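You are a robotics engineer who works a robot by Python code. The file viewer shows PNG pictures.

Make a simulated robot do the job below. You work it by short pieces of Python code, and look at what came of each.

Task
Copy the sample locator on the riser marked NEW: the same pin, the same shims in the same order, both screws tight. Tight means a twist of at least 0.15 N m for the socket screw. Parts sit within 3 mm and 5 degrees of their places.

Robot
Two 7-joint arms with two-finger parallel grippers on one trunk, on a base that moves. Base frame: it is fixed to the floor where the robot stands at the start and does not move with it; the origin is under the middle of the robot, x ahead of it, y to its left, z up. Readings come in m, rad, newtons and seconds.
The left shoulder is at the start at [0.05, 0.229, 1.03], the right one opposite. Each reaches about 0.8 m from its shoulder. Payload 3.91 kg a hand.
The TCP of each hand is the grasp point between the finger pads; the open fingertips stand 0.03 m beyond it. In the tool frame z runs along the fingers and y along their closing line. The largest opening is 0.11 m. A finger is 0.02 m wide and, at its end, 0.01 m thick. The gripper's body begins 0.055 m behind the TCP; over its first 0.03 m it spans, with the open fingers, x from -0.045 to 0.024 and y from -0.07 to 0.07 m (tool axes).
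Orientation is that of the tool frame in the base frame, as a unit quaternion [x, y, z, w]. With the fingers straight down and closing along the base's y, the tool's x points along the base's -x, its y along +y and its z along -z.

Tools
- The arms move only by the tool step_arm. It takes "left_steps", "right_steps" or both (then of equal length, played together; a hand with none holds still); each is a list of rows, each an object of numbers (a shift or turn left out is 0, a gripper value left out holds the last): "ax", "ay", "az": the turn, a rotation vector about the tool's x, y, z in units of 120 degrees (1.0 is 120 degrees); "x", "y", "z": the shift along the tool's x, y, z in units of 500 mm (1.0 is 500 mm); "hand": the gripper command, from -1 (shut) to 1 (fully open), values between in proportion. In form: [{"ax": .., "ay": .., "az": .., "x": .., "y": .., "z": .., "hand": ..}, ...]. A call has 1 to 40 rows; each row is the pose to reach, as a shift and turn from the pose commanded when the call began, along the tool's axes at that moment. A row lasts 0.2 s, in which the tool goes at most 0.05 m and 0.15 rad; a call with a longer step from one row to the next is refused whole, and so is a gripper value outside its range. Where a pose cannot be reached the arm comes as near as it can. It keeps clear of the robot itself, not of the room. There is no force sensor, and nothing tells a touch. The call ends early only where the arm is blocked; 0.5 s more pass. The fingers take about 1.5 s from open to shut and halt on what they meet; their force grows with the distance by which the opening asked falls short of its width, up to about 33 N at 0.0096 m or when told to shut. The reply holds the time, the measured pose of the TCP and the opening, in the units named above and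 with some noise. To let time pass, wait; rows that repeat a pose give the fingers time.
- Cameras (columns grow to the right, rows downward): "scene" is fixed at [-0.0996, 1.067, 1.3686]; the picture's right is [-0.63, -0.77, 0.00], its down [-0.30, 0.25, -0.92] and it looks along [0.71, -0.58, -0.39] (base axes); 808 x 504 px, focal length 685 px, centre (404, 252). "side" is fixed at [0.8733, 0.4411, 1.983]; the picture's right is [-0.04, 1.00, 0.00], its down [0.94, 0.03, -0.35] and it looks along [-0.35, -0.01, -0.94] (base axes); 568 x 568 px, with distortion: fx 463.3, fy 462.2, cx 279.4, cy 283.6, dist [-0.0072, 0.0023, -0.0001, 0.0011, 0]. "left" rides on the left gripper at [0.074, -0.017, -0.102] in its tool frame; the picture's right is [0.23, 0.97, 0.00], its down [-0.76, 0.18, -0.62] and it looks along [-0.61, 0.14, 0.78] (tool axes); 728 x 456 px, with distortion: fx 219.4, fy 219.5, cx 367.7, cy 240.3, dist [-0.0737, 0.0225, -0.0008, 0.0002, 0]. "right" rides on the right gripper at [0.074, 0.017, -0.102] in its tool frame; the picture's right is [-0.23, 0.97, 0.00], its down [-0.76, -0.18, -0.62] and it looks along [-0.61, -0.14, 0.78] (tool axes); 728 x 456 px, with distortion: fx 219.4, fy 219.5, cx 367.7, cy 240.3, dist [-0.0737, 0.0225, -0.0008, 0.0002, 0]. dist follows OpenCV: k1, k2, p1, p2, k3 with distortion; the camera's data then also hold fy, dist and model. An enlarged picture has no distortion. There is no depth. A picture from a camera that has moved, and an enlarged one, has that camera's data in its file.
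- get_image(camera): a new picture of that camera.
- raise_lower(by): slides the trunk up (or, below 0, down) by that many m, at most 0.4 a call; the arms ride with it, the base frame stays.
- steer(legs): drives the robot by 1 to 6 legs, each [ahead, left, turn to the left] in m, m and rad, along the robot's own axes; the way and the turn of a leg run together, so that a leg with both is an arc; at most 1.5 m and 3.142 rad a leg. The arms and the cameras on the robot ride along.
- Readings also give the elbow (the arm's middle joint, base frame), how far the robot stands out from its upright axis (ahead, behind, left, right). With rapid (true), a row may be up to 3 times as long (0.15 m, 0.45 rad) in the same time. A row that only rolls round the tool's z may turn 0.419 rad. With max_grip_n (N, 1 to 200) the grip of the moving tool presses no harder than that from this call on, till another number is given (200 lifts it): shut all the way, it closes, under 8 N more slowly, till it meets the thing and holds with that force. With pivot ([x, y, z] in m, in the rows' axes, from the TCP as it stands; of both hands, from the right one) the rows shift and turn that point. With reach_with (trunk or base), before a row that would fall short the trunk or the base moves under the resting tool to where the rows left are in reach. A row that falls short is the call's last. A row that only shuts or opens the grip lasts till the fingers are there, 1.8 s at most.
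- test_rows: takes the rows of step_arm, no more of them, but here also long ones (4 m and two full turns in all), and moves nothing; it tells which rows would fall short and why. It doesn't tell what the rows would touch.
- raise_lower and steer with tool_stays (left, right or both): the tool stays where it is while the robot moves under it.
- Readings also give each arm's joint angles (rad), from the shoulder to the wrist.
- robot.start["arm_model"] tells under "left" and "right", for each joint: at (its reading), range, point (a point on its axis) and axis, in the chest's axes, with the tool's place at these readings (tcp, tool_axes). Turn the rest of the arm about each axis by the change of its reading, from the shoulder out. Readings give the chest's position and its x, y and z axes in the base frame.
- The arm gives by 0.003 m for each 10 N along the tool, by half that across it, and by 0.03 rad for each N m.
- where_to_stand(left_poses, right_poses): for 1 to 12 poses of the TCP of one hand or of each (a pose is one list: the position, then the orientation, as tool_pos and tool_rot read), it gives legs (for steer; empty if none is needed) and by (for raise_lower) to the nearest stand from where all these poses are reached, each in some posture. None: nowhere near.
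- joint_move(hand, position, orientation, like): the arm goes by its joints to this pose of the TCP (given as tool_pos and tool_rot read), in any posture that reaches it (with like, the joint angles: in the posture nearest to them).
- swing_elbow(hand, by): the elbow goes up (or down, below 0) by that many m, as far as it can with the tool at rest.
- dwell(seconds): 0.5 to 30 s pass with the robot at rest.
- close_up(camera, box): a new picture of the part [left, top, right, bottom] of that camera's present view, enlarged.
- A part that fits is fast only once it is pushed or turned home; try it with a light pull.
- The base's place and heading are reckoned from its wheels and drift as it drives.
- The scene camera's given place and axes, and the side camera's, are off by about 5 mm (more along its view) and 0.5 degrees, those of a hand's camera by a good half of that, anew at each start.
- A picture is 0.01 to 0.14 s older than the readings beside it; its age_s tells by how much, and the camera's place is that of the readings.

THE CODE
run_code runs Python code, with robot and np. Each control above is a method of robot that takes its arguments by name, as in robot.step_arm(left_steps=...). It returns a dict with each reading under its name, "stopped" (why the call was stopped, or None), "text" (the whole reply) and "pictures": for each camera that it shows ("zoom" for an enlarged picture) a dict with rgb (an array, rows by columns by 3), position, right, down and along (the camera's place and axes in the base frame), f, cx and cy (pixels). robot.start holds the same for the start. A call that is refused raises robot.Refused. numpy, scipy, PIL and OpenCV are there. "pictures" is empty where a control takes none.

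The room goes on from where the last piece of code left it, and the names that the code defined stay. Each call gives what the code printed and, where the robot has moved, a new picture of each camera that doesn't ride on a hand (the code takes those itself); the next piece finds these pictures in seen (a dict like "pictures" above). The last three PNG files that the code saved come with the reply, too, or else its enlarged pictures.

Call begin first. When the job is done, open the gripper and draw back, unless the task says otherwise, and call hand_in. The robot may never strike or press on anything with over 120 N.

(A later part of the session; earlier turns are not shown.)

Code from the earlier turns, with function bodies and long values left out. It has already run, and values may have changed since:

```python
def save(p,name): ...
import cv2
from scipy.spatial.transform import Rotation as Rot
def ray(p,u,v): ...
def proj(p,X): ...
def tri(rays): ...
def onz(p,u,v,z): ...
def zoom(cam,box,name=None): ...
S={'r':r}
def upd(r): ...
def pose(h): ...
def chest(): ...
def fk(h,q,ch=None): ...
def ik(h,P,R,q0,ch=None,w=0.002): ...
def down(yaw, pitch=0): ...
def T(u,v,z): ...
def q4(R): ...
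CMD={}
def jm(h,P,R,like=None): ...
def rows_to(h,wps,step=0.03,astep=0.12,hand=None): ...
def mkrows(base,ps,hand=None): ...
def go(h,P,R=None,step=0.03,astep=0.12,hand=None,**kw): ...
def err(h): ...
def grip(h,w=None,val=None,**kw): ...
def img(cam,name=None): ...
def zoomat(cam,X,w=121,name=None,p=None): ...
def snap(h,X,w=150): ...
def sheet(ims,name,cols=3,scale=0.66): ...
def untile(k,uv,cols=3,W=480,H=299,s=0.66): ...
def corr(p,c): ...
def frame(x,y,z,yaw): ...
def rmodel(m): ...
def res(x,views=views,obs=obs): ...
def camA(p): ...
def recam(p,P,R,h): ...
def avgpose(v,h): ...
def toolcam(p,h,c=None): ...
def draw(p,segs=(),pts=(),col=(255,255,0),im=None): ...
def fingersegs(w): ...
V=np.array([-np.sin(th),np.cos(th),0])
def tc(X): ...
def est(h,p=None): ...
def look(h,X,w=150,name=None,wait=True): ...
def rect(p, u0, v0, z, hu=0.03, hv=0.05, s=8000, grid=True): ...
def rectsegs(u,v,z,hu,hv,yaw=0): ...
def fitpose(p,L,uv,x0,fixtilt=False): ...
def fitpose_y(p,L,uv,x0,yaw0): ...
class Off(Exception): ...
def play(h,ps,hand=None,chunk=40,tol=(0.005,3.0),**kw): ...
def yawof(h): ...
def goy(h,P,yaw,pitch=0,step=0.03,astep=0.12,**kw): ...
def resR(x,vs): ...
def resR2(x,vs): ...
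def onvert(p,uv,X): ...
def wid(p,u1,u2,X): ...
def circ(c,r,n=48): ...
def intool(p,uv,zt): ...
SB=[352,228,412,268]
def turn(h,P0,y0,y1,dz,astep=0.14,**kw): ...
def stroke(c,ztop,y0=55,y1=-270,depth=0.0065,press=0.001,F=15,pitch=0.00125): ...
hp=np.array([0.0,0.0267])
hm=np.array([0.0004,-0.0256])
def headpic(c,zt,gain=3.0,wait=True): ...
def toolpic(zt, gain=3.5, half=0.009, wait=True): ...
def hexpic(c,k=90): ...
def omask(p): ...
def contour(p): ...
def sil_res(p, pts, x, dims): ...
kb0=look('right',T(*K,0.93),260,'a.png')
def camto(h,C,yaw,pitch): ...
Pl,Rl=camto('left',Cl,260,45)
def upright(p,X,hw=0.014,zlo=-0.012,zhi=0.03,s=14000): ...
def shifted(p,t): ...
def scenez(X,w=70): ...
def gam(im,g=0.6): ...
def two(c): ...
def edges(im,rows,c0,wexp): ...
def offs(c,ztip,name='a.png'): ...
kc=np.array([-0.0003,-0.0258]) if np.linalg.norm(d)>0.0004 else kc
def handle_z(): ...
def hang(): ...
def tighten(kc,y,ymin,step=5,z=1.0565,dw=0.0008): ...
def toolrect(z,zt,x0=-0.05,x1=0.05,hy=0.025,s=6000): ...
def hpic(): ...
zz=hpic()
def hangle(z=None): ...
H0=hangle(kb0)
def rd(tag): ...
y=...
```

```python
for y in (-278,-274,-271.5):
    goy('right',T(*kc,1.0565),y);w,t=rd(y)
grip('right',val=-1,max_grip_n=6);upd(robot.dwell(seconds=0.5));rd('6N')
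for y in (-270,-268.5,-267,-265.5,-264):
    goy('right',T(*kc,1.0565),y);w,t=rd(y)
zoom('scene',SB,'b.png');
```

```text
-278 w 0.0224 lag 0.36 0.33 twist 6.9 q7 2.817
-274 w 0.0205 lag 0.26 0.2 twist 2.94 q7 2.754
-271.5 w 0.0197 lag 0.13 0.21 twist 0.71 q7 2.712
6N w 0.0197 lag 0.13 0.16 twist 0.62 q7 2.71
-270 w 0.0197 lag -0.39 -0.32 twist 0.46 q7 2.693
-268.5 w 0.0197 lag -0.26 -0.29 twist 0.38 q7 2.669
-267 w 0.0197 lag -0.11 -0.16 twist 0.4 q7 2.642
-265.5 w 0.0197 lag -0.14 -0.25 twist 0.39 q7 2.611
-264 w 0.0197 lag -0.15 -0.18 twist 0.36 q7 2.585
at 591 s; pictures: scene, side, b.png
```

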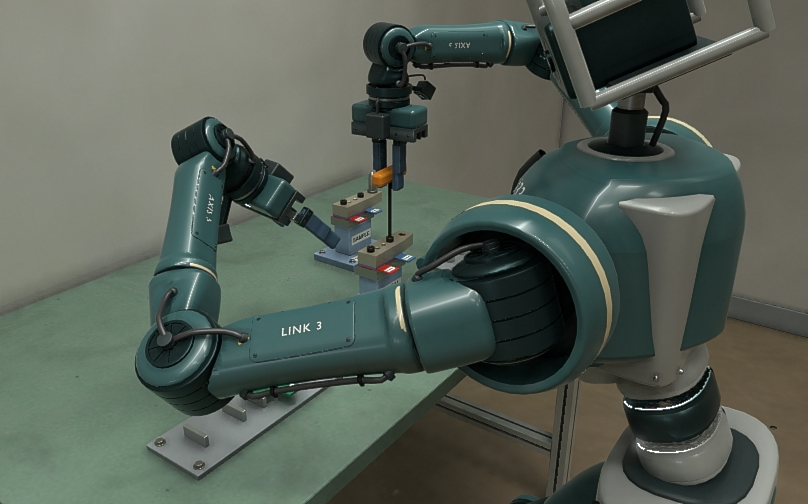

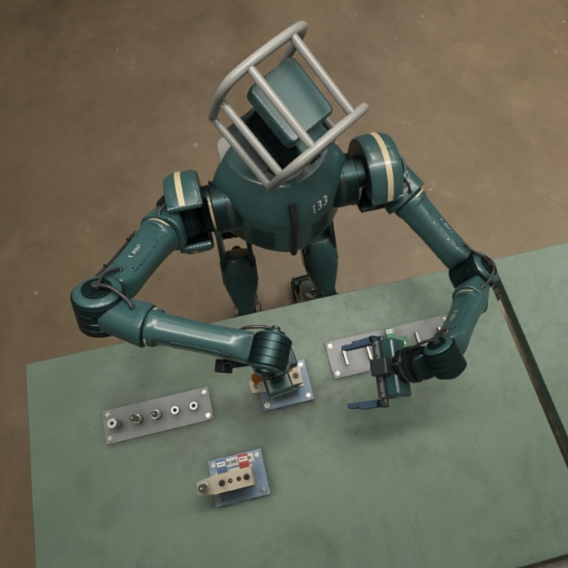

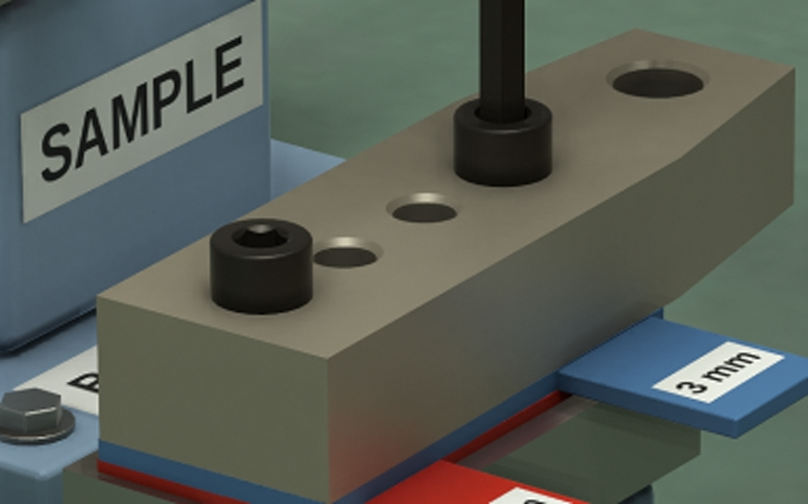

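```python
grip('right',val=-1,max_grip_n=25);upd(robot.dwell(seconds=0.5))
goy('right',T(*kc,1.0605),-264,step=0.001);print(err('right'),tc(fk('right',S['r']['right_joint angles'])[0]))
goy('right',T(*kc,1.0655),-264,step=0.001);print(err('right'),tc(fk('right',S['r']['right_joint angles'])[0]))
a,b,ra,rb=two(hm);sheet([gam(a),gam(b)],'a.png',2,1);rd('up')
```

```text
(array([-0.1  ,  0.321,  0.6  ]), array([-0.1592, -0.0306, -0.1508])) [ 0.0013 -0.0268  1.061 ]
(array([-0.2  , -0.779,  0.7  ]), array([ 0.    ,  0.    , -0.1508])) [ 0.0014 -0.0257  1.0647]
up w 0.0198 lag -0.15 -0.15 twist 0.36 q7 2.581
at 595 s; pictures: scene, side, a.png
```

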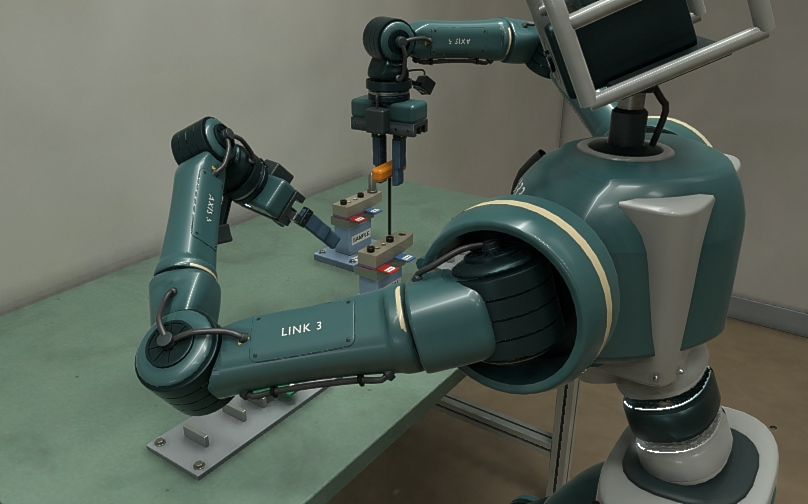

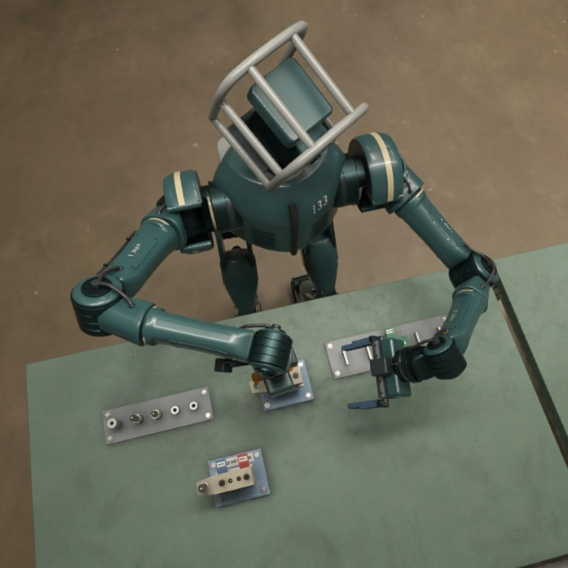

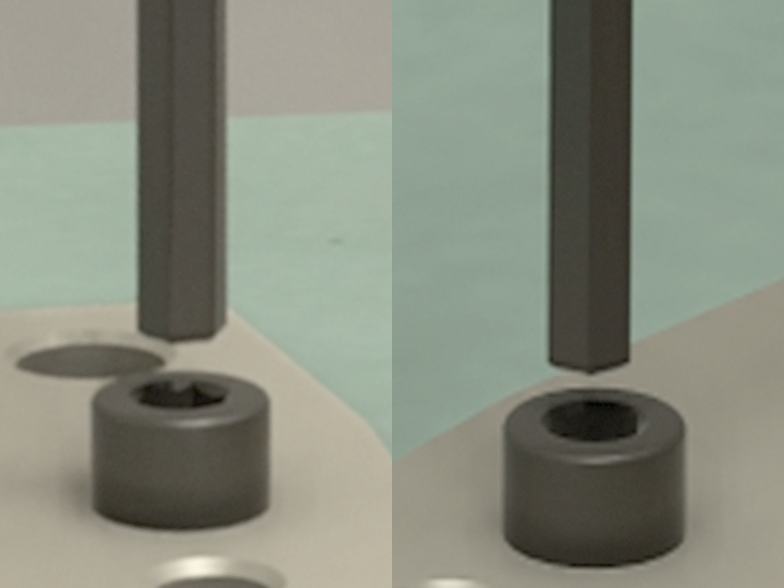

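```python
go('left',Pl+0.04*V,Rl)
goy('right',T(*kc,1.08),-264)
ky=-112.5;kc2=hp+[-0.0006,-0.0003]
goy('right',T(*kc2,1.08),ky)
goy('right',T(*kc2,1.0645),ky,step=0.003)
for i in range(3):
    d,a,b=offs(hp,0.004)
    if np.linalg.norm(d)<0.0004 or np.linalg.norm(d)>0.003 or i==2: break
    kc2=kc2-0.7*d;goy('right',T(*kc2,1.0645),ky)
print(kc2)
```

```text
offset mm [-1.93  0.82] [2.04 1.02] [array([12.71,  6.44]), array([12.92,  6.7 ])]
offset mm [-0.82  0.94] [0.96 0.07] [array([12.71,  5.69]), array([12.92,  6.73])]
offset mm [-0.2   0.11] [0.22 0.09] [array([12.71,  5.67]), array([12.93,  6.72])]
[0.0013 0.0252]
at 605 s; pictures: scene, side, a.png
```

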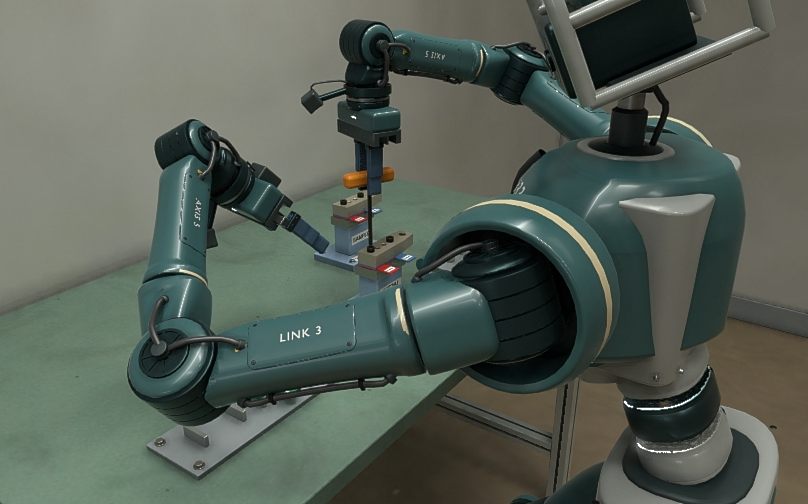

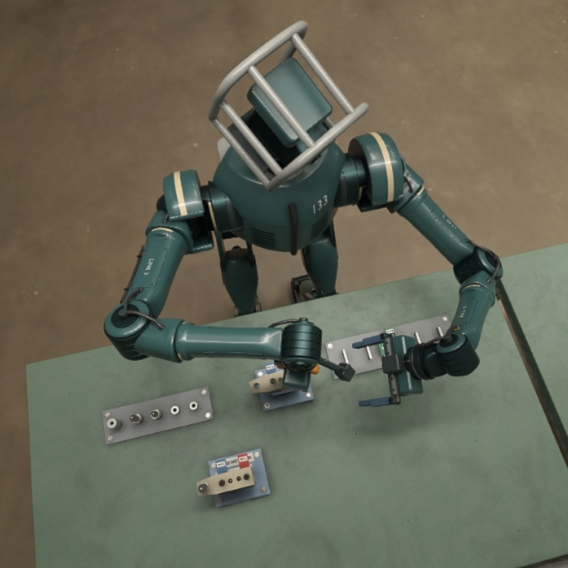

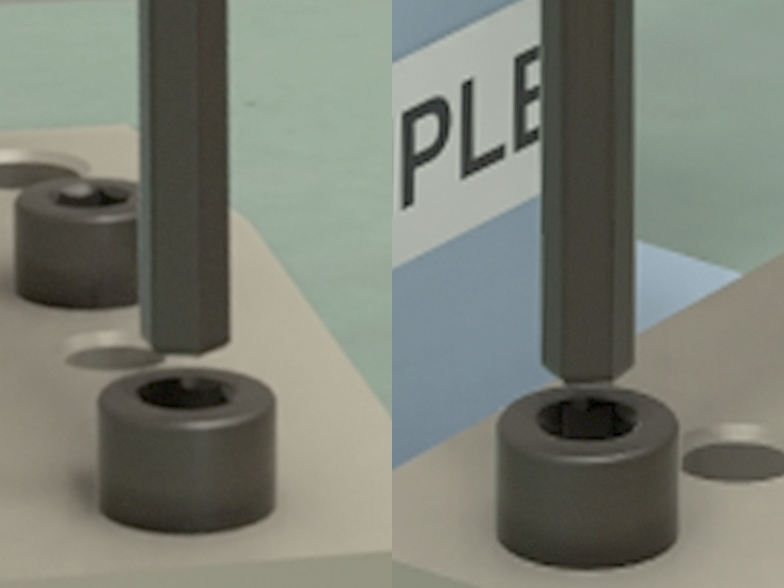

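```python
kc2=kc2+[-0.0001,0.0002]
goy('right',T(*kc2,1.0605),ky,step=0.001)
a1,b1,_,_=two(hp)
goy('right',T(*kc2,1.0565),ky,step=0.001)
a2,b2,_,_=two(hp);print(err('right'),tc(fk('right',S['r']['right_joint angles'])[0]));rd('in')
sheet([gam(x[200:]) for x in (a1,a2,b1,b2)],'a.png',2,1);sheet([gam(toolrect(kb0,0.008)),gam(toolrect(hpic(),0.008))],'b.png',2,1)
```

```text
(array([-0.4761, -0.2406, -0.2   ]), array([0.    , 0.    , 0.0136])) [0.0007 0.0259 1.057 ]
in w 0.0198 lag 0.01 0.13 twist 0.54 q7 0.087
at 608 s; pictures: scene, side, a.png, b.png
```

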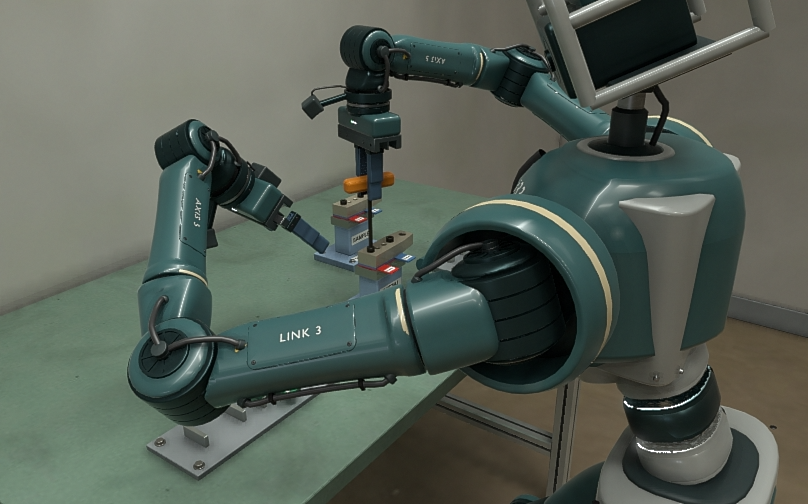

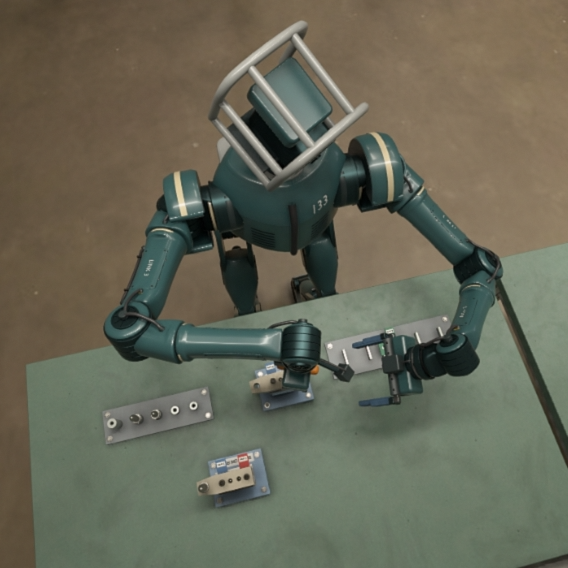

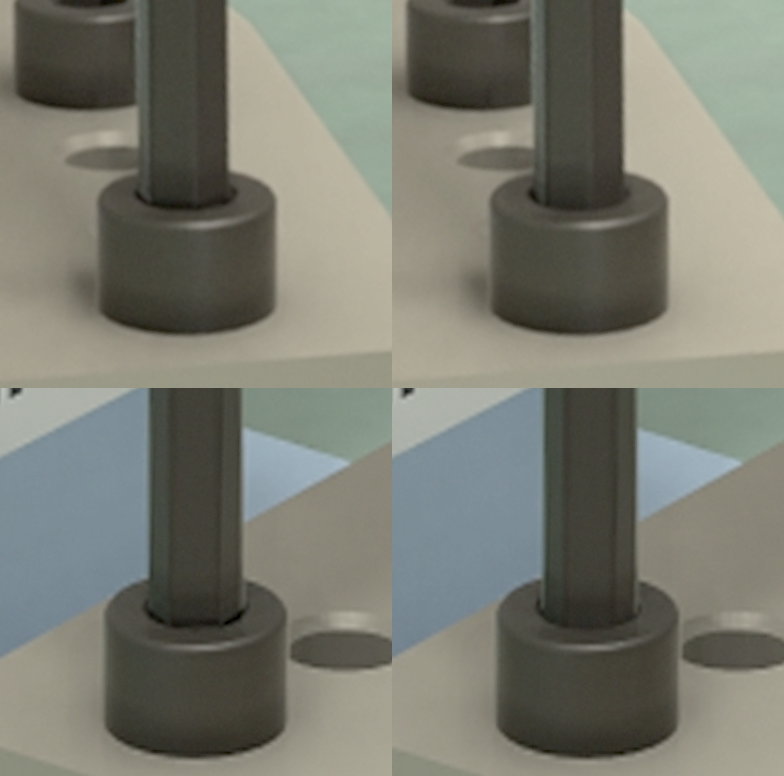

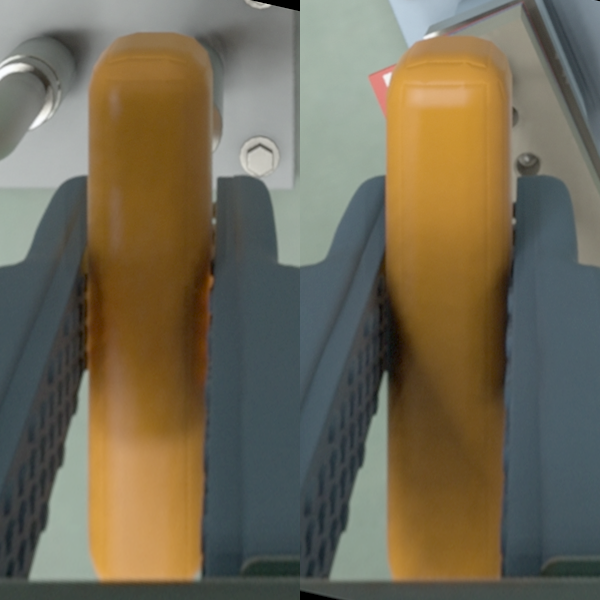

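```python
grip('right',val=-1,max_grip_n=14);upd(robot.dwell(seconds=0.5));rd('14')
y=ky;kc2=np.array([0.0006,0.0259])
while y>-275:
    y-=5;goy('right',T(*kc2,1.0562),y);w,t=rd(y)
    if w>0.0212: break
zoom('scene',SB,'b.png');
```

```text
14 w 0.0196 lag 0.01 0.12 twist 0.55 q7 0.087
-117.5 w 0.0196 lag -0.02 0.09 twist 0.47 q7 0.173
-122.5 w 0.0196 lag 0.07 0.18 twist 0.44 q7 0.258
-127.5 w 0.0196 lag 0.14 0.09 twist 0.43 q7 0.339
-132.5 w 0.0196 lag -0.17 -0.2 twist 0.36 q7 0.429
-137.5 w 0.0196 lag -0.1 -0.05 twist 0.3 q7 0.513
-142.5 w 0.0196 lag 0.08 0.13 twist 0.3 q7 0.595
-147.5 w 0.0196 lag -0.1 -0.02 twist 0.26 q7 0.686
-152.5 w 0.0196 lag 0.07 0.05 twist -0.16 q7 0.766
-157.5 w 0.0196 lag -0.19 -0.18 twist -0.18 q7 0.855
-162.5 w 0.0196 lag 0.1 0.12 twist -0.3 q7 0.934
-167.5 w 0.0196 lag 0.1 0.1 twist 0.32 q7 1.019
-172.5 w 0.0196 lag 0.06 0.06 twist 0.32 q7 1.103
-177.5 w 0.0196 lag 0.05 -0.13 twist 0.31 q7 1.192
-182.5 w 0.0196 lag -0.17 -0.12 twist 0.32 q7 1.278
-187.5 w 0.0196 lag 0.24 0.11 twist -0.24 q7 1.358
-192.5 w 0.0196 lag 0.18 0.22 twist -0.02 q7 1.431
-197.5 w 0.0196 lag 0.03 0.07 twist 0.08 q7 1.518
-202.5 w 0.0196 lag -0.13 -0.08 twist 0.53 q7 1.606
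-207.5 w 0.0196 lag 0.27 0.21 twist 0.56 q7 1.682
-212.5 w 0.0196 lag -0.28 -0.1 twist 0.6 q7 1.772
-217.5 w 0.0196 lag 0.07 0.04 twist 0.68 q7 1.852
-222.5 w 0.0196 lag 0.26 0.43 twist 0.78 q7 1.929
-227.5 w 0.0196 lag 0.17 0.2 twist 0.88 q7 2.016
-232.5 w 0.0196 lag 0.13 0.21 twist 0.91 q7 2.101
-237.5 w 0.0196 lag 0.06 0.14 twist 0.98 q7 2.187
-242.5 w 0.0196 lag 0.23 0.23 twist 1.04 q7 2.269
-247.5 w 0.0196 lag 0.15 0.02 twist 0.98 q7 2.353
-252.5 w 0.0196 lag 0.18 0.18 twist 1.03 q7 2.433
-257.5 w 0.0196 lag -0.1 -0.1 twist 1.31 q7 2.522
-262.5 w 0.0198 lag 0.42 0.08 twist 1.68 q7 2.592
-267.5 w 0.0199 lag 0.14 -0.02 twist 2.14 q7 2.677
-272.5 w 0.0201 lag -0.18 -0.15 twist 2.68 q7 2.761
-277.5 w 0.0205 lag 0.1 0.14 twist 3.03 q7 2.838
at 627 s; pictures: scene, side, b.png
```

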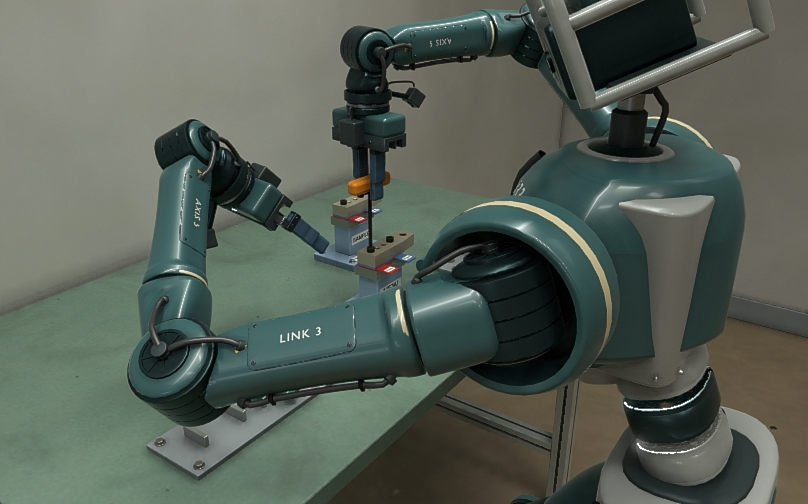

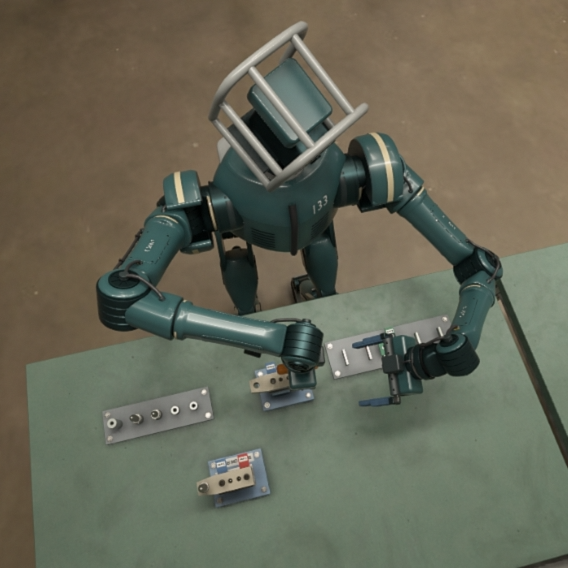

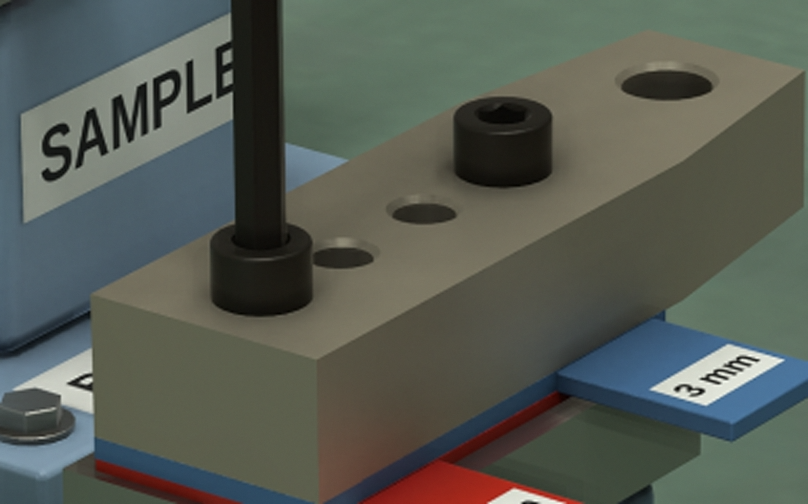

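```python
for k in range(4):
    y-=2.5;goy('right',T(*kc2,1.0562),y);w,t=rd(y)
    if S['r']['right_joint angles'][6]>2.96: break
zoom('scene',SB,'b.png');
```

```text
-280.0 w 0.0214 lag 0.08 0.15 twist 5.56 q7 2.878
-282.5 w 0.0223 lag -0.01 0.01 twist 8.34 q7 2.923
-285.0 w 0.0228 lag 0.06 0.2 twist 10.85 q7 2.962
at 630 s; pictures: scene, side, b.png
```

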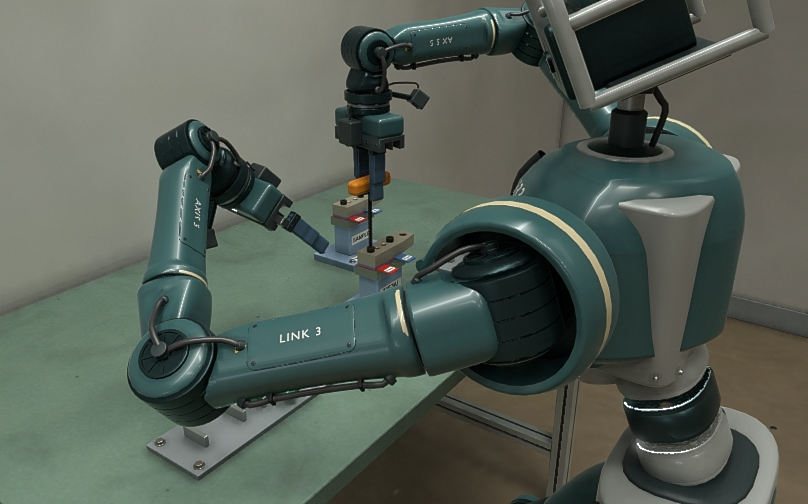

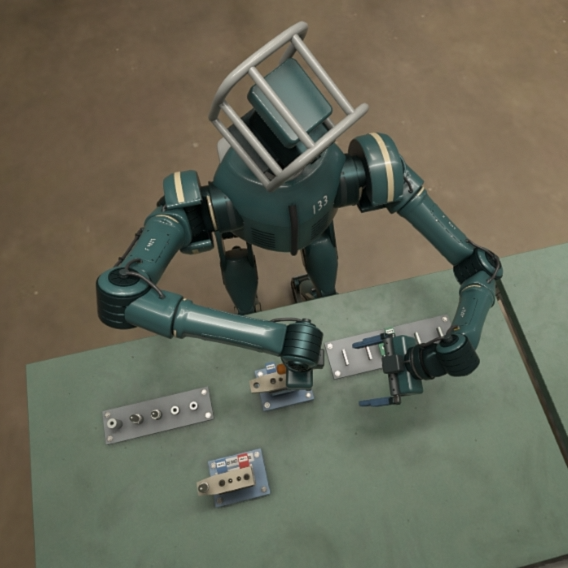

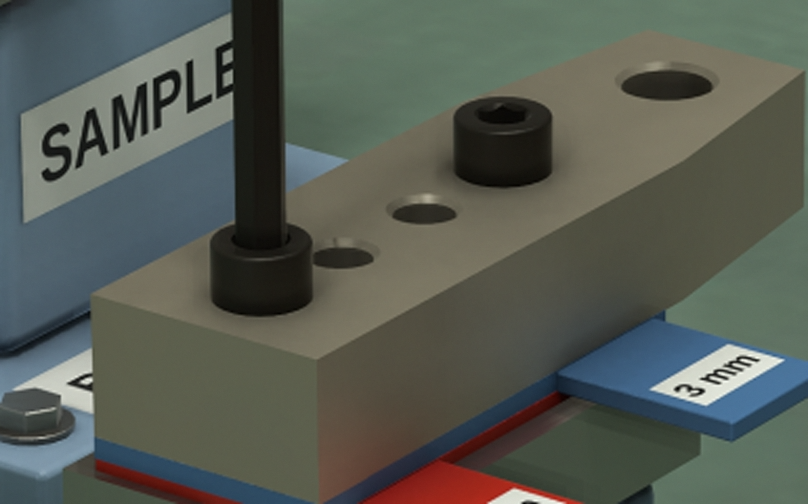

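```python
for y in (-280,-274.5):
    goy('right',T(*kc2,1.0562),y);w,t=rd(y)
grip('right',val=-1,max_grip_n=25);upd(robot.dwell(seconds=0.7));rd('25')
for k in range(6):
    y-=2;goy('right',T(*kc2,1.0562),y);w,t=rd(y)
    if S['r']['right_joint angles'][6]>2.96 or t>6: break
zoom('scene',SB,'b.png');
```

```text
-280 w 0.0219 lag -0.32 -0.52 twist 6.78 q7 2.889
-274.5 w 0.0197 lag -0.06 -0.08 twist 0.76 q7 2.793
25 w 0.0195 lag 0.19 0.15 twist 0.76 q7 2.789
-276.5 w 0.0195 lag 0.81 0.71 twist 1.19 q7 2.812
-278.5 w 0.0202 lag 0.77 0.72 twist 3.01 q7 2.845
-280.5 w 0.021 lag 0.75 0.75 twist 4.97 q7 2.878
-282.5 w 0.0218 lag 0.31 0.43 twist 7.46 q7 2.916
at 635 s; pictures: scene, side, b.png
```

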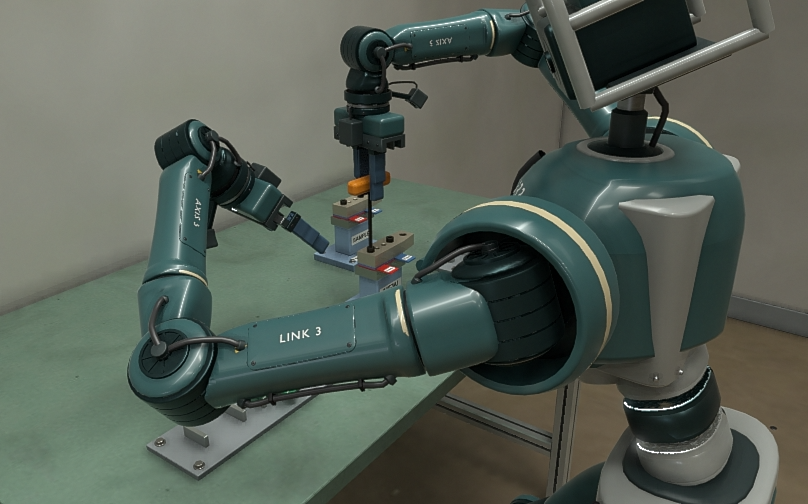

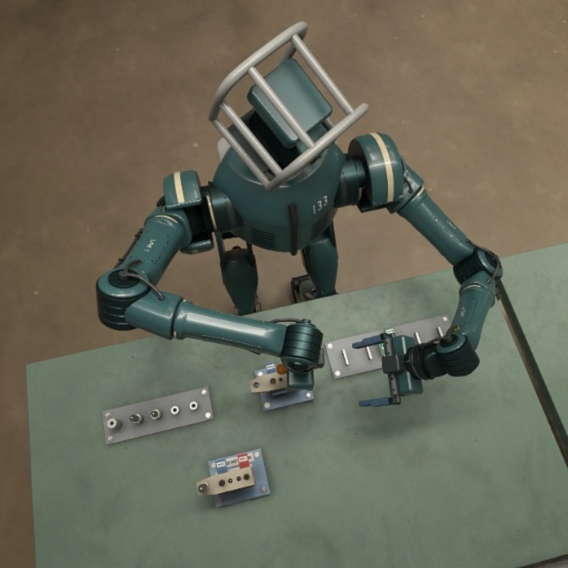

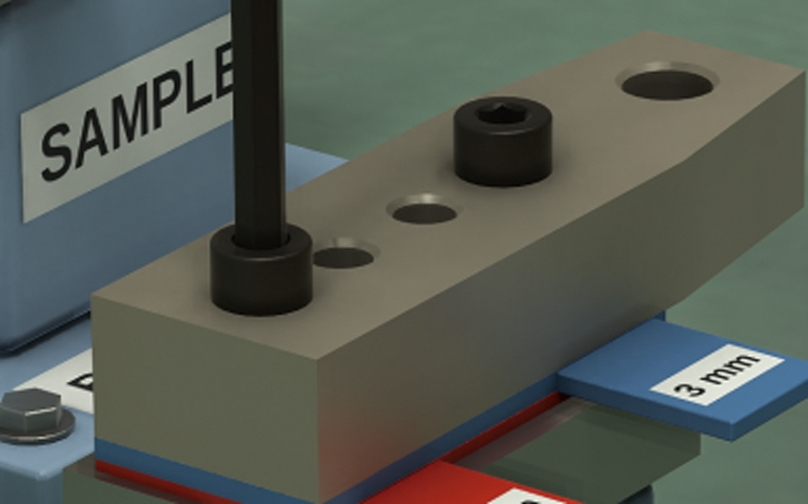

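```python
for y in (-279,-275):
    goy('right',T(*kc2,1.0562),y);w,t=rd(y)
grip('right',val=-1,max_grip_n=6);upd(robot.dwell(seconds=0.5));rd('6N')
for y in (-273,-271,-269.5,-268):
    goy('right',T(*kc2,1.0562),y);w,t=rd(y)
grip('right',val=-1,max_grip_n=25);upd(robot.dwell(seconds=0.5))
goy('right',T(*kc2,1.0605),y,step=0.001);print(err('right'))
goy('right',T(*kc2,1.0655),y,step=0.001);print(err('right'))
a,b,ra,rb=two(hp);sheet([gam(a),gam(b)],'a.png',2,1);rd('up')
```

```text
-279 w 0.0208 lag -1.0 -0.99 twist 5.69 q7 2.882
-275 w 0.0198 lag -0.94 -0.82 twist 1.78 q7 2.815
6N w 0.0205 lag -0.94 -0.98 twist 1.97 q7 2.817
-273 w 0.0198 lag -1.31 -1.41 twist 0.86 q7 2.791
-271 w 0.0197 lag -0.53 -0.54 twist 0.49 q7 2.745
-269.5 w 0.0197 lag -0.15 -0.26 twist 0.46 q7 2.716
-268 w 0.0197 lag -0.09 -0.04 twist 0.35 q7 2.693
(array([ 1.1704, -0.5814,  0.    ]), array([-0.025 ,  0.1601,  0.0654]))
(array([ 0.9704, -0.0814, -1.    ]), array([0.0676, 0.0926, 0.0654]))
up w 0.0193 lag 0.07 -0.05 twist 0.33 q7 2.679
at 643 s; pictures: scene, side, a.png
```

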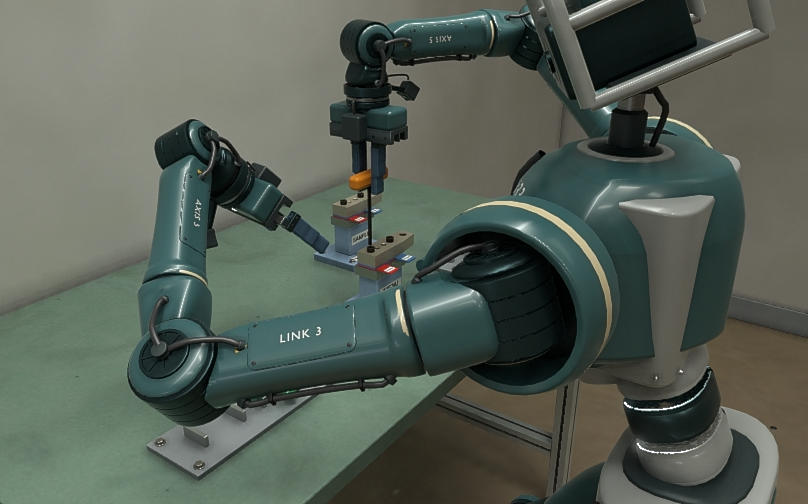

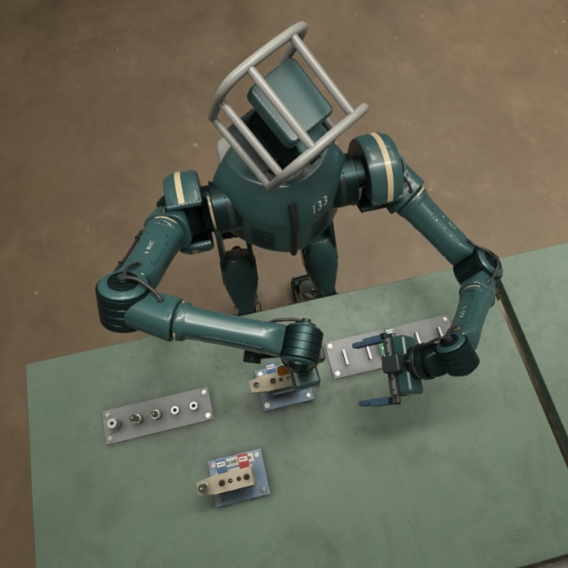

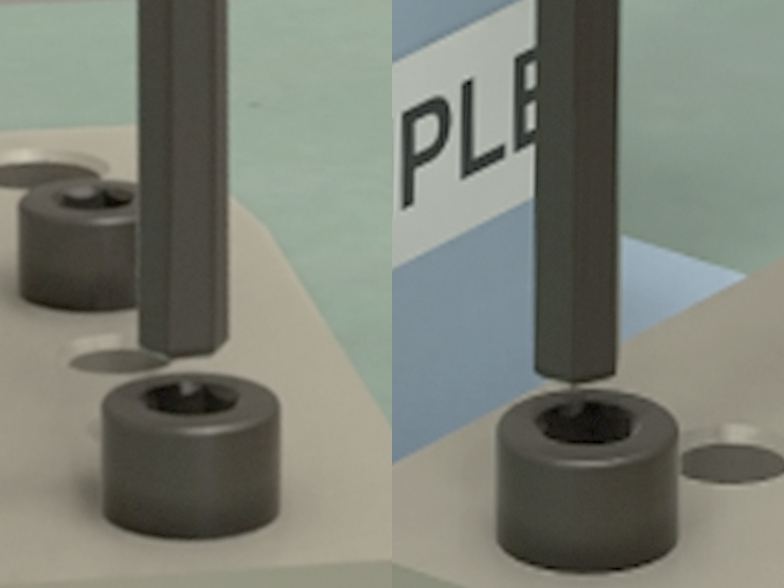

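```python
goy('right',T(*kc2,1.08),y)
ky=-144.5;kc=np.array([0.0005,-0.0262])
goy('right',T(*kc,1.08),ky)
goy('right',T(*kc,1.0645),ky,step=0.003)
for i in range(4):
    d,a,b=offs(hm,0.004)
    if np.linalg.norm(d)<0.00045 or np.linalg.norm(d)>0.003 or i==3: break
    kc=kc-0.7*d;goy('right',T(*kc,1.0645),ky)
print(kc)
```

```text
offset mm [-0.86 -1.11] [0.7  1.35] [array([12.79,  6.38]), array([12.92,  5.89])]
offset mm [ 0.01 -0.47] [-0.07  0.27] [array([12.79,  6.39]), array([12.92,  5.86])]
offset mm [ 0.   -0.49] [-0.07  0.29] [array([12.79,  6.4 ]), array([12.93,  5.88])]
offset mm [ 0.01 -0.52] [-0.08  0.29] [array([12.79,  6.4 ]), array([12.94,  5.89])]
[ 0.0011 -0.0247]
at 655 s; pictures: scene, side, a.png
```

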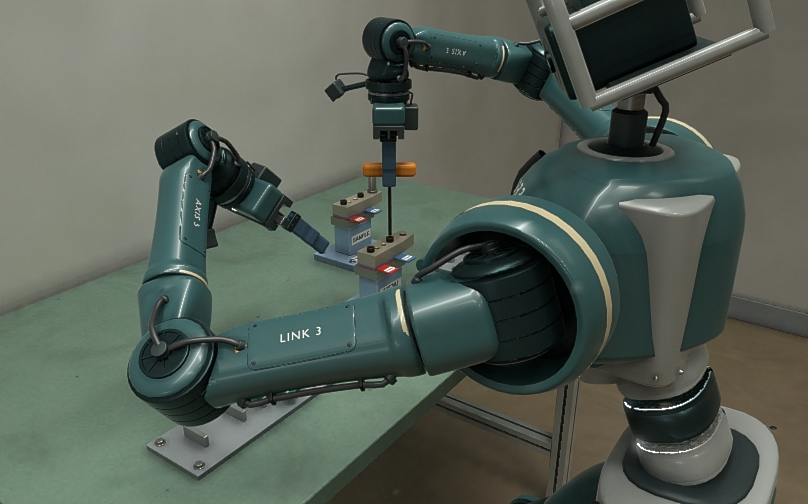

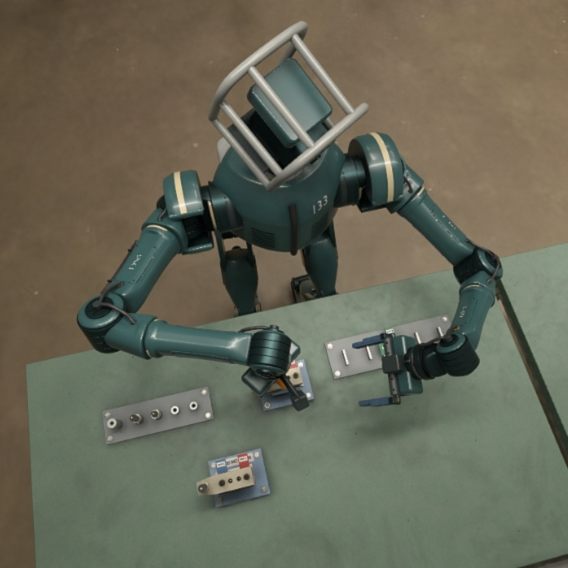

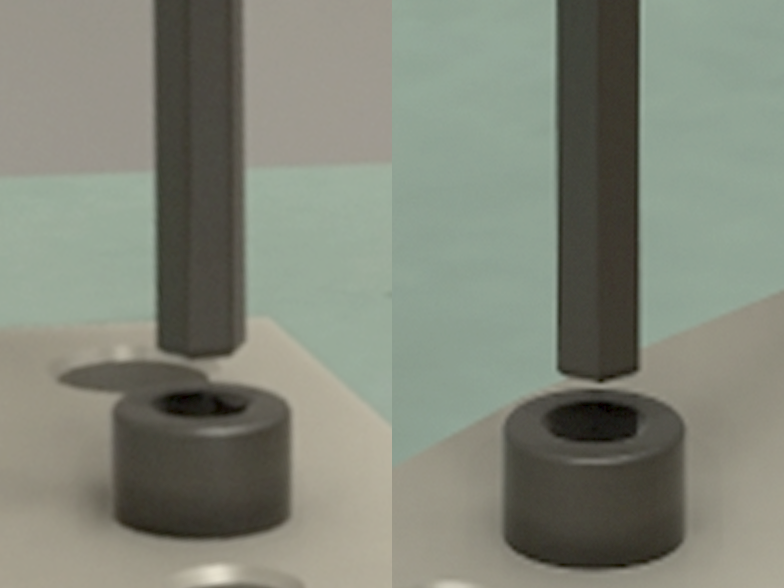

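```python
kc=np.array([0.0011,-0.0251])
goy('right',T(*kc,1.0605),ky,step=0.001)
d,a1,b1=offs(hm,0.003,None)
goy('right',T(*kc,1.0565),ky,step=0.001)
d,a2,b2=offs(hm,0.003,None);print(err('right'),tc(fk('right',S['r']['right_joint angles'])[0]));rd('in')
sheet([gam(x[200:]) for x in (a1,a2,b1,b2)],'a.png',2,1);sheet([gam(toolrect(kb0,0.008)),gam(toolrect(hpic(),0.008))],'b.png',2,1)
```

```text
offset mm [ 0.29 -0.44] [-0.34  0.03] [array([12.79,  6.4 ]), array([12.92,  5.91])]
offset mm [ 0.24 -0.22] [-0.26 -0.06] [array([12.79,  6.4 ]), array([12.91,  5.87])]
(array([ 0.6427, -0.3328, -0.1   ]), array([0.0538, 0.1529, 0.0822])) [ 0.0015 -0.0246  1.056 ]
in w 0.0193 lag 0.08 0.02 twist 0.24 q7 0.56
at 658 s; pictures: scene, side, a.png, b.png
```

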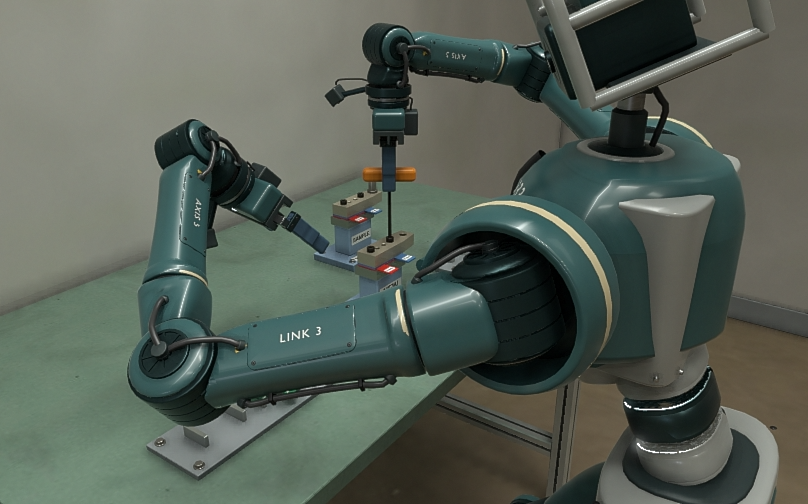

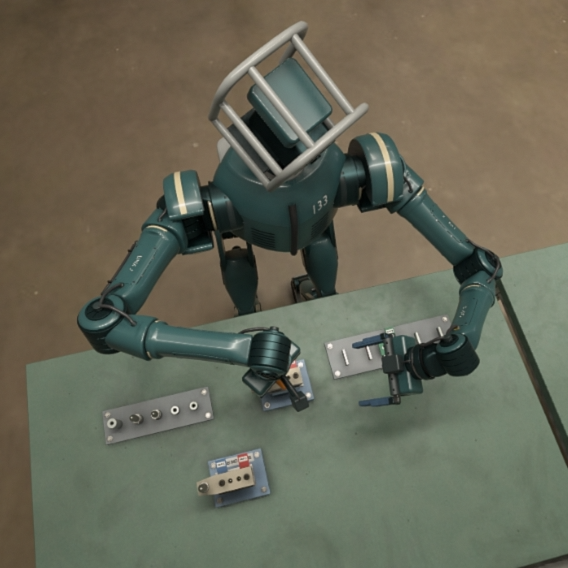

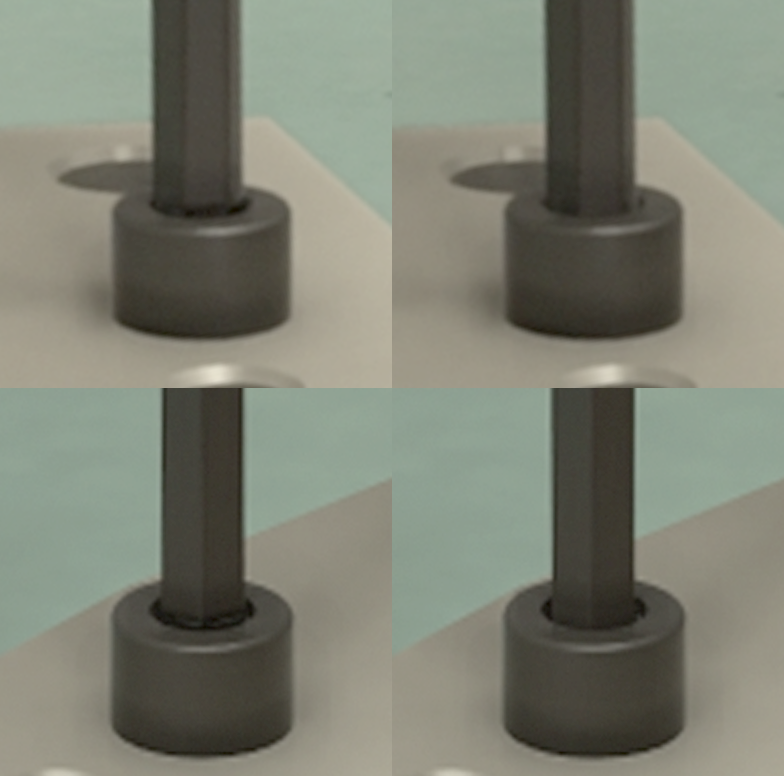

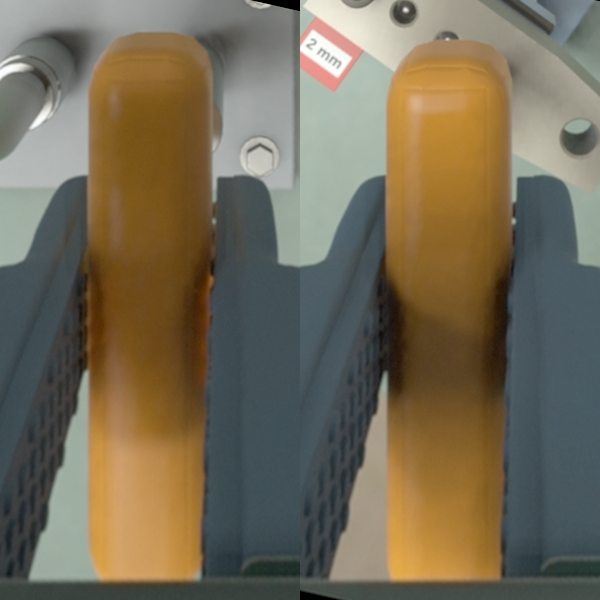

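```python
y=ky
while y>-270:
    y-=2.5;goy('right',T(*kc,1.0562),y);w,t=rd(y)
    if w>0.0208: break
zoom('scene',SB,'b.png');
```

```text
-147.0 w 0.0193 lag 0.02 0.1 twist 0.21 q7 0.602
-149.5 w 0.0193 lag 0.01 0.01 twist 0.21 q7 0.646
-152.0 w 0.0195 lag 0.3 0.49 twist 0.32 q7 0.682
-154.5 w 0.0195 lag 0.58 0.52 twist 0.82 q7 0.726
-157.0 w 0.0195 lag 0.76 0.68 twist 0.88 q7 0.766
-159.5 w 0.0195 lag 0.36 0.3 twist 0.56 q7 0.815
-162.0 w 0.0195 lag 0.54 0.57 twist 0.71 q7 0.853
-164.5 w 0.0195 lag 0.18 0.27 twist 0.65 q7 0.901
-167.0 w 0.0196 lag -0.15 -0.06 twist 0.68 q7 0.949
-169.5 w 0.0197 lag 0.46 0.42 twist 0.81 q7 0.983
-172.0 w 0.0205 lag 0.62 0.71 twist 2.94 q7 1.021
-174.5 w 0.0212 lag 0.89 0.64 twist 5.95 q7 1.063
at 664 s; pictures: scene, side, b.png
```

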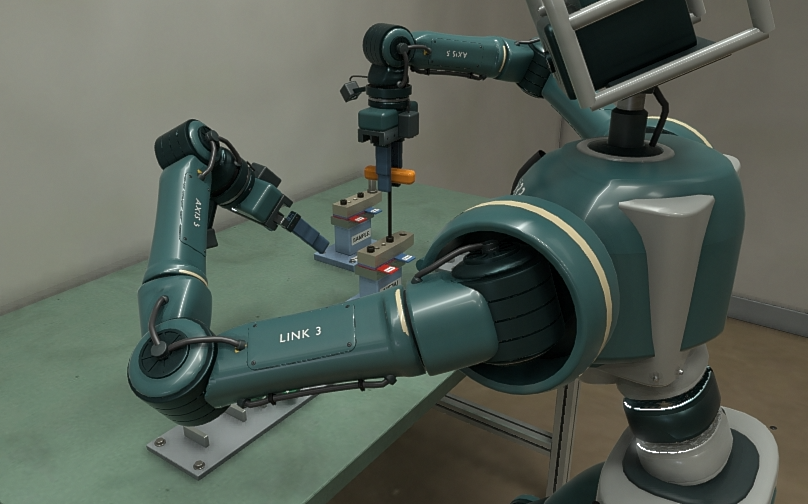

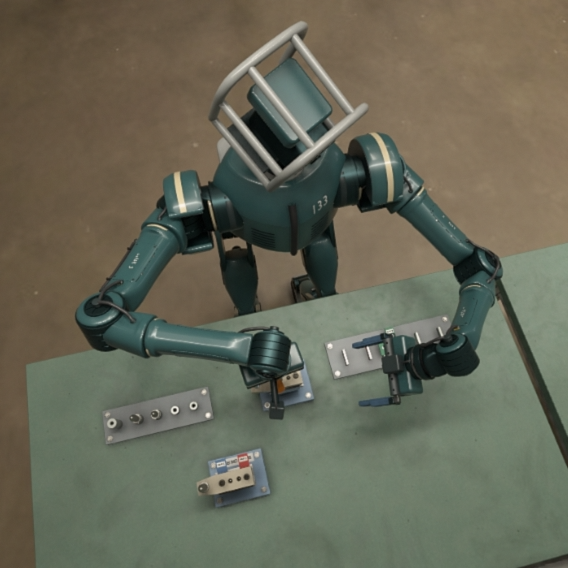

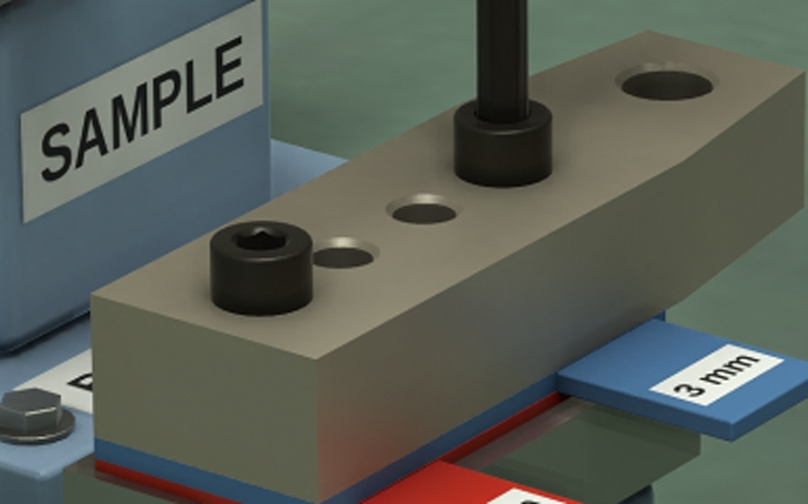

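```python
def free(kc,yh):
    for y in (yh-3,yh):
        goy('right',T(*kc,1.0562),y);w,t=rd(y)
    grip('right',val=-1,max_grip_n=6);upd(robot.dwell(seconds=0.7));rd('6N')
    for y in (yh+2,yh+4,yh+5.5,yh+6.5):
        goy('right',T(*kc,1.0562),y);w,t=rd(y)
    grip('right',val=-1,max_grip_n=25);upd(robot.dwell(seconds=0.5))
    goy('right',T(*kc,1.0605),y,step=0.001,tol=(0.003,2));print(err('right'))
    goy('right',T(*kc,1.066),y,step=0.001,tol=(0.003,2));print(err('right'))
    return y
y=free(kc,-168.5)
a,b,ra,rb=two(hm);sheet([gam(a),gam(b)],'a.png',2,1)
```

```text
-171.5 w 0.0207 lag -0.35 -0.35 twist 4.67 q7 1.025
-168.5 w 0.0199 lag -0.43 -0.42 twist 1.24 q7 0.976
6N w 0.0201 lag -0.07 -0.08 twist 1.27 q7 0.969
-166.5 w 0.02 lag -0.29 -0.43 twist -0.05 q7 0.941
-164.5 w 0.0199 lag -0.29 -0.35 twist -0.11 q7 0.906
-163.0 w 0.0199 lag -0.23 -0.3 twist -0.09 q7 0.88
-162.0 w 0.0199 lag -0.29 -0.25 twist -0.07 q7 0.866
(array([ 0.4427, -0.4328, -1.5   ]), array([-0.2525,  0.0431, -0.2892]))
(array([ 0.2427,  1.1672, -0.5   ]), array([-0.2194, -0.0666, -0.1464]))
at 672 s; pictures: scene, side, a.png
```

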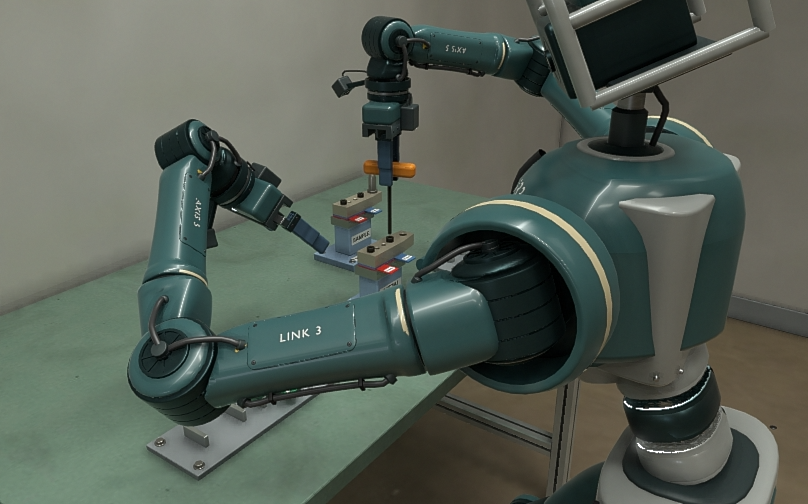

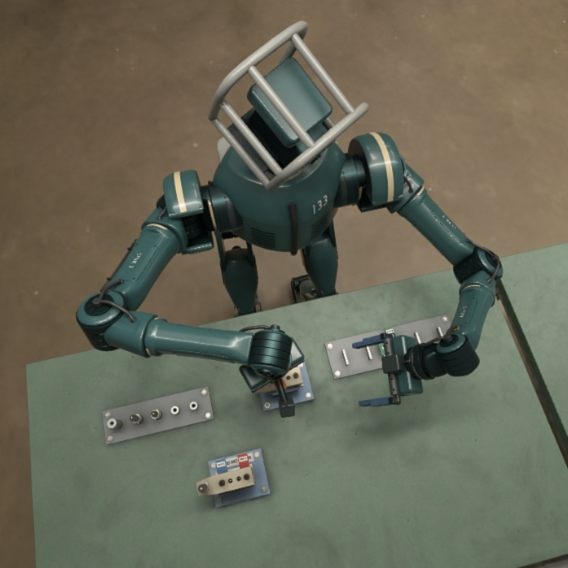

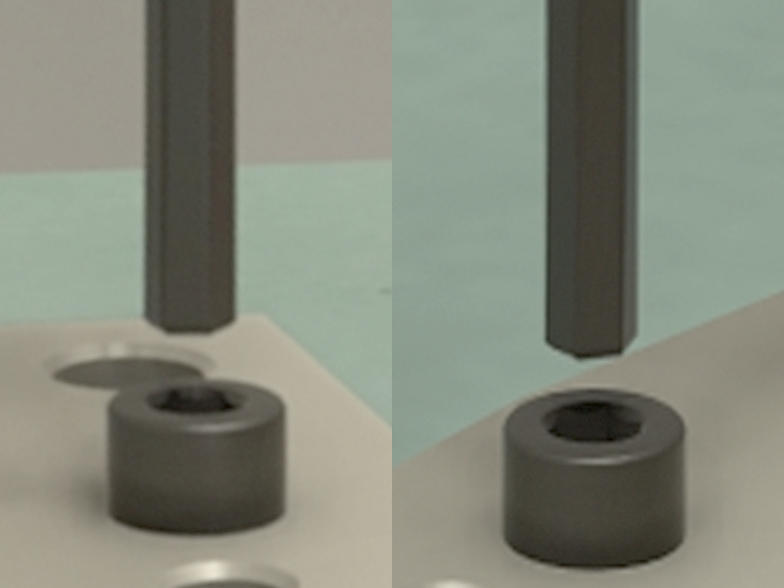

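```python
def offs2(c,name='a.png'):
    a,b,ra,rb=two(c);out=[];info=[]
    for im,y0,rows in ((a,393,(60,130)),(b,418,(280,340))):
        hl,hr=edges(im,(y0+25,y0+75),196,180)
        kl,kr=edges(im,rows,(hl+hr)/2,90)
        out.append(((kl+kr)-(hl+hr))/2/14000);info.append(np.round([(hr-hl)/14,(kr-kl)/14],2))
    d=np.linalg.solve(np.array([ra,rb]),out);print('offset mm',np.round(d*1000,2),np.round(np.array(out)*1000,2),info)
    if name: sheet([gam(a),gam(b)],name,2,1)
    return d,a,b
goy('right',T(*kc,1.078),y)
ky=-148;kc2=np.array([0.0007,0.0262])
goy('right',T(*kc2,1.078),ky)
goy('right',T(*kc2,1.0635),ky,step=0.003)
for i in range(4):
    d,a,b=offs2(hp)
    if np.linalg.norm(d)<0.00045 or np.linalg.norm(d)>0.003 or i==3: break
    kc2=kc2-0.7*d;goy('right',T(*kc2,1.0635),ky)
print(kc2)
```

```text
offset mm [-0.06 -0.83] [-0.08  0.56] [array([12.73,  6.42]), array([12.88,  6.13])]
offset mm [ 0.81 -0.24] [-0.84 -0.49] [array([12.73,  6.44]), array([12.87,  6.08])]
offset mm [-0.  -0.8] [-0.13  0.49] [array([12.73,  6.42]), array([12.88,  6.14])]
offset mm [0.28 0.64] [-0.17 -0.61] [array([12.73,  6.46]), array([12.87,  6.13])]
[0.0002 0.0275]
at 679 s; pictures: scene, side, a.png
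```

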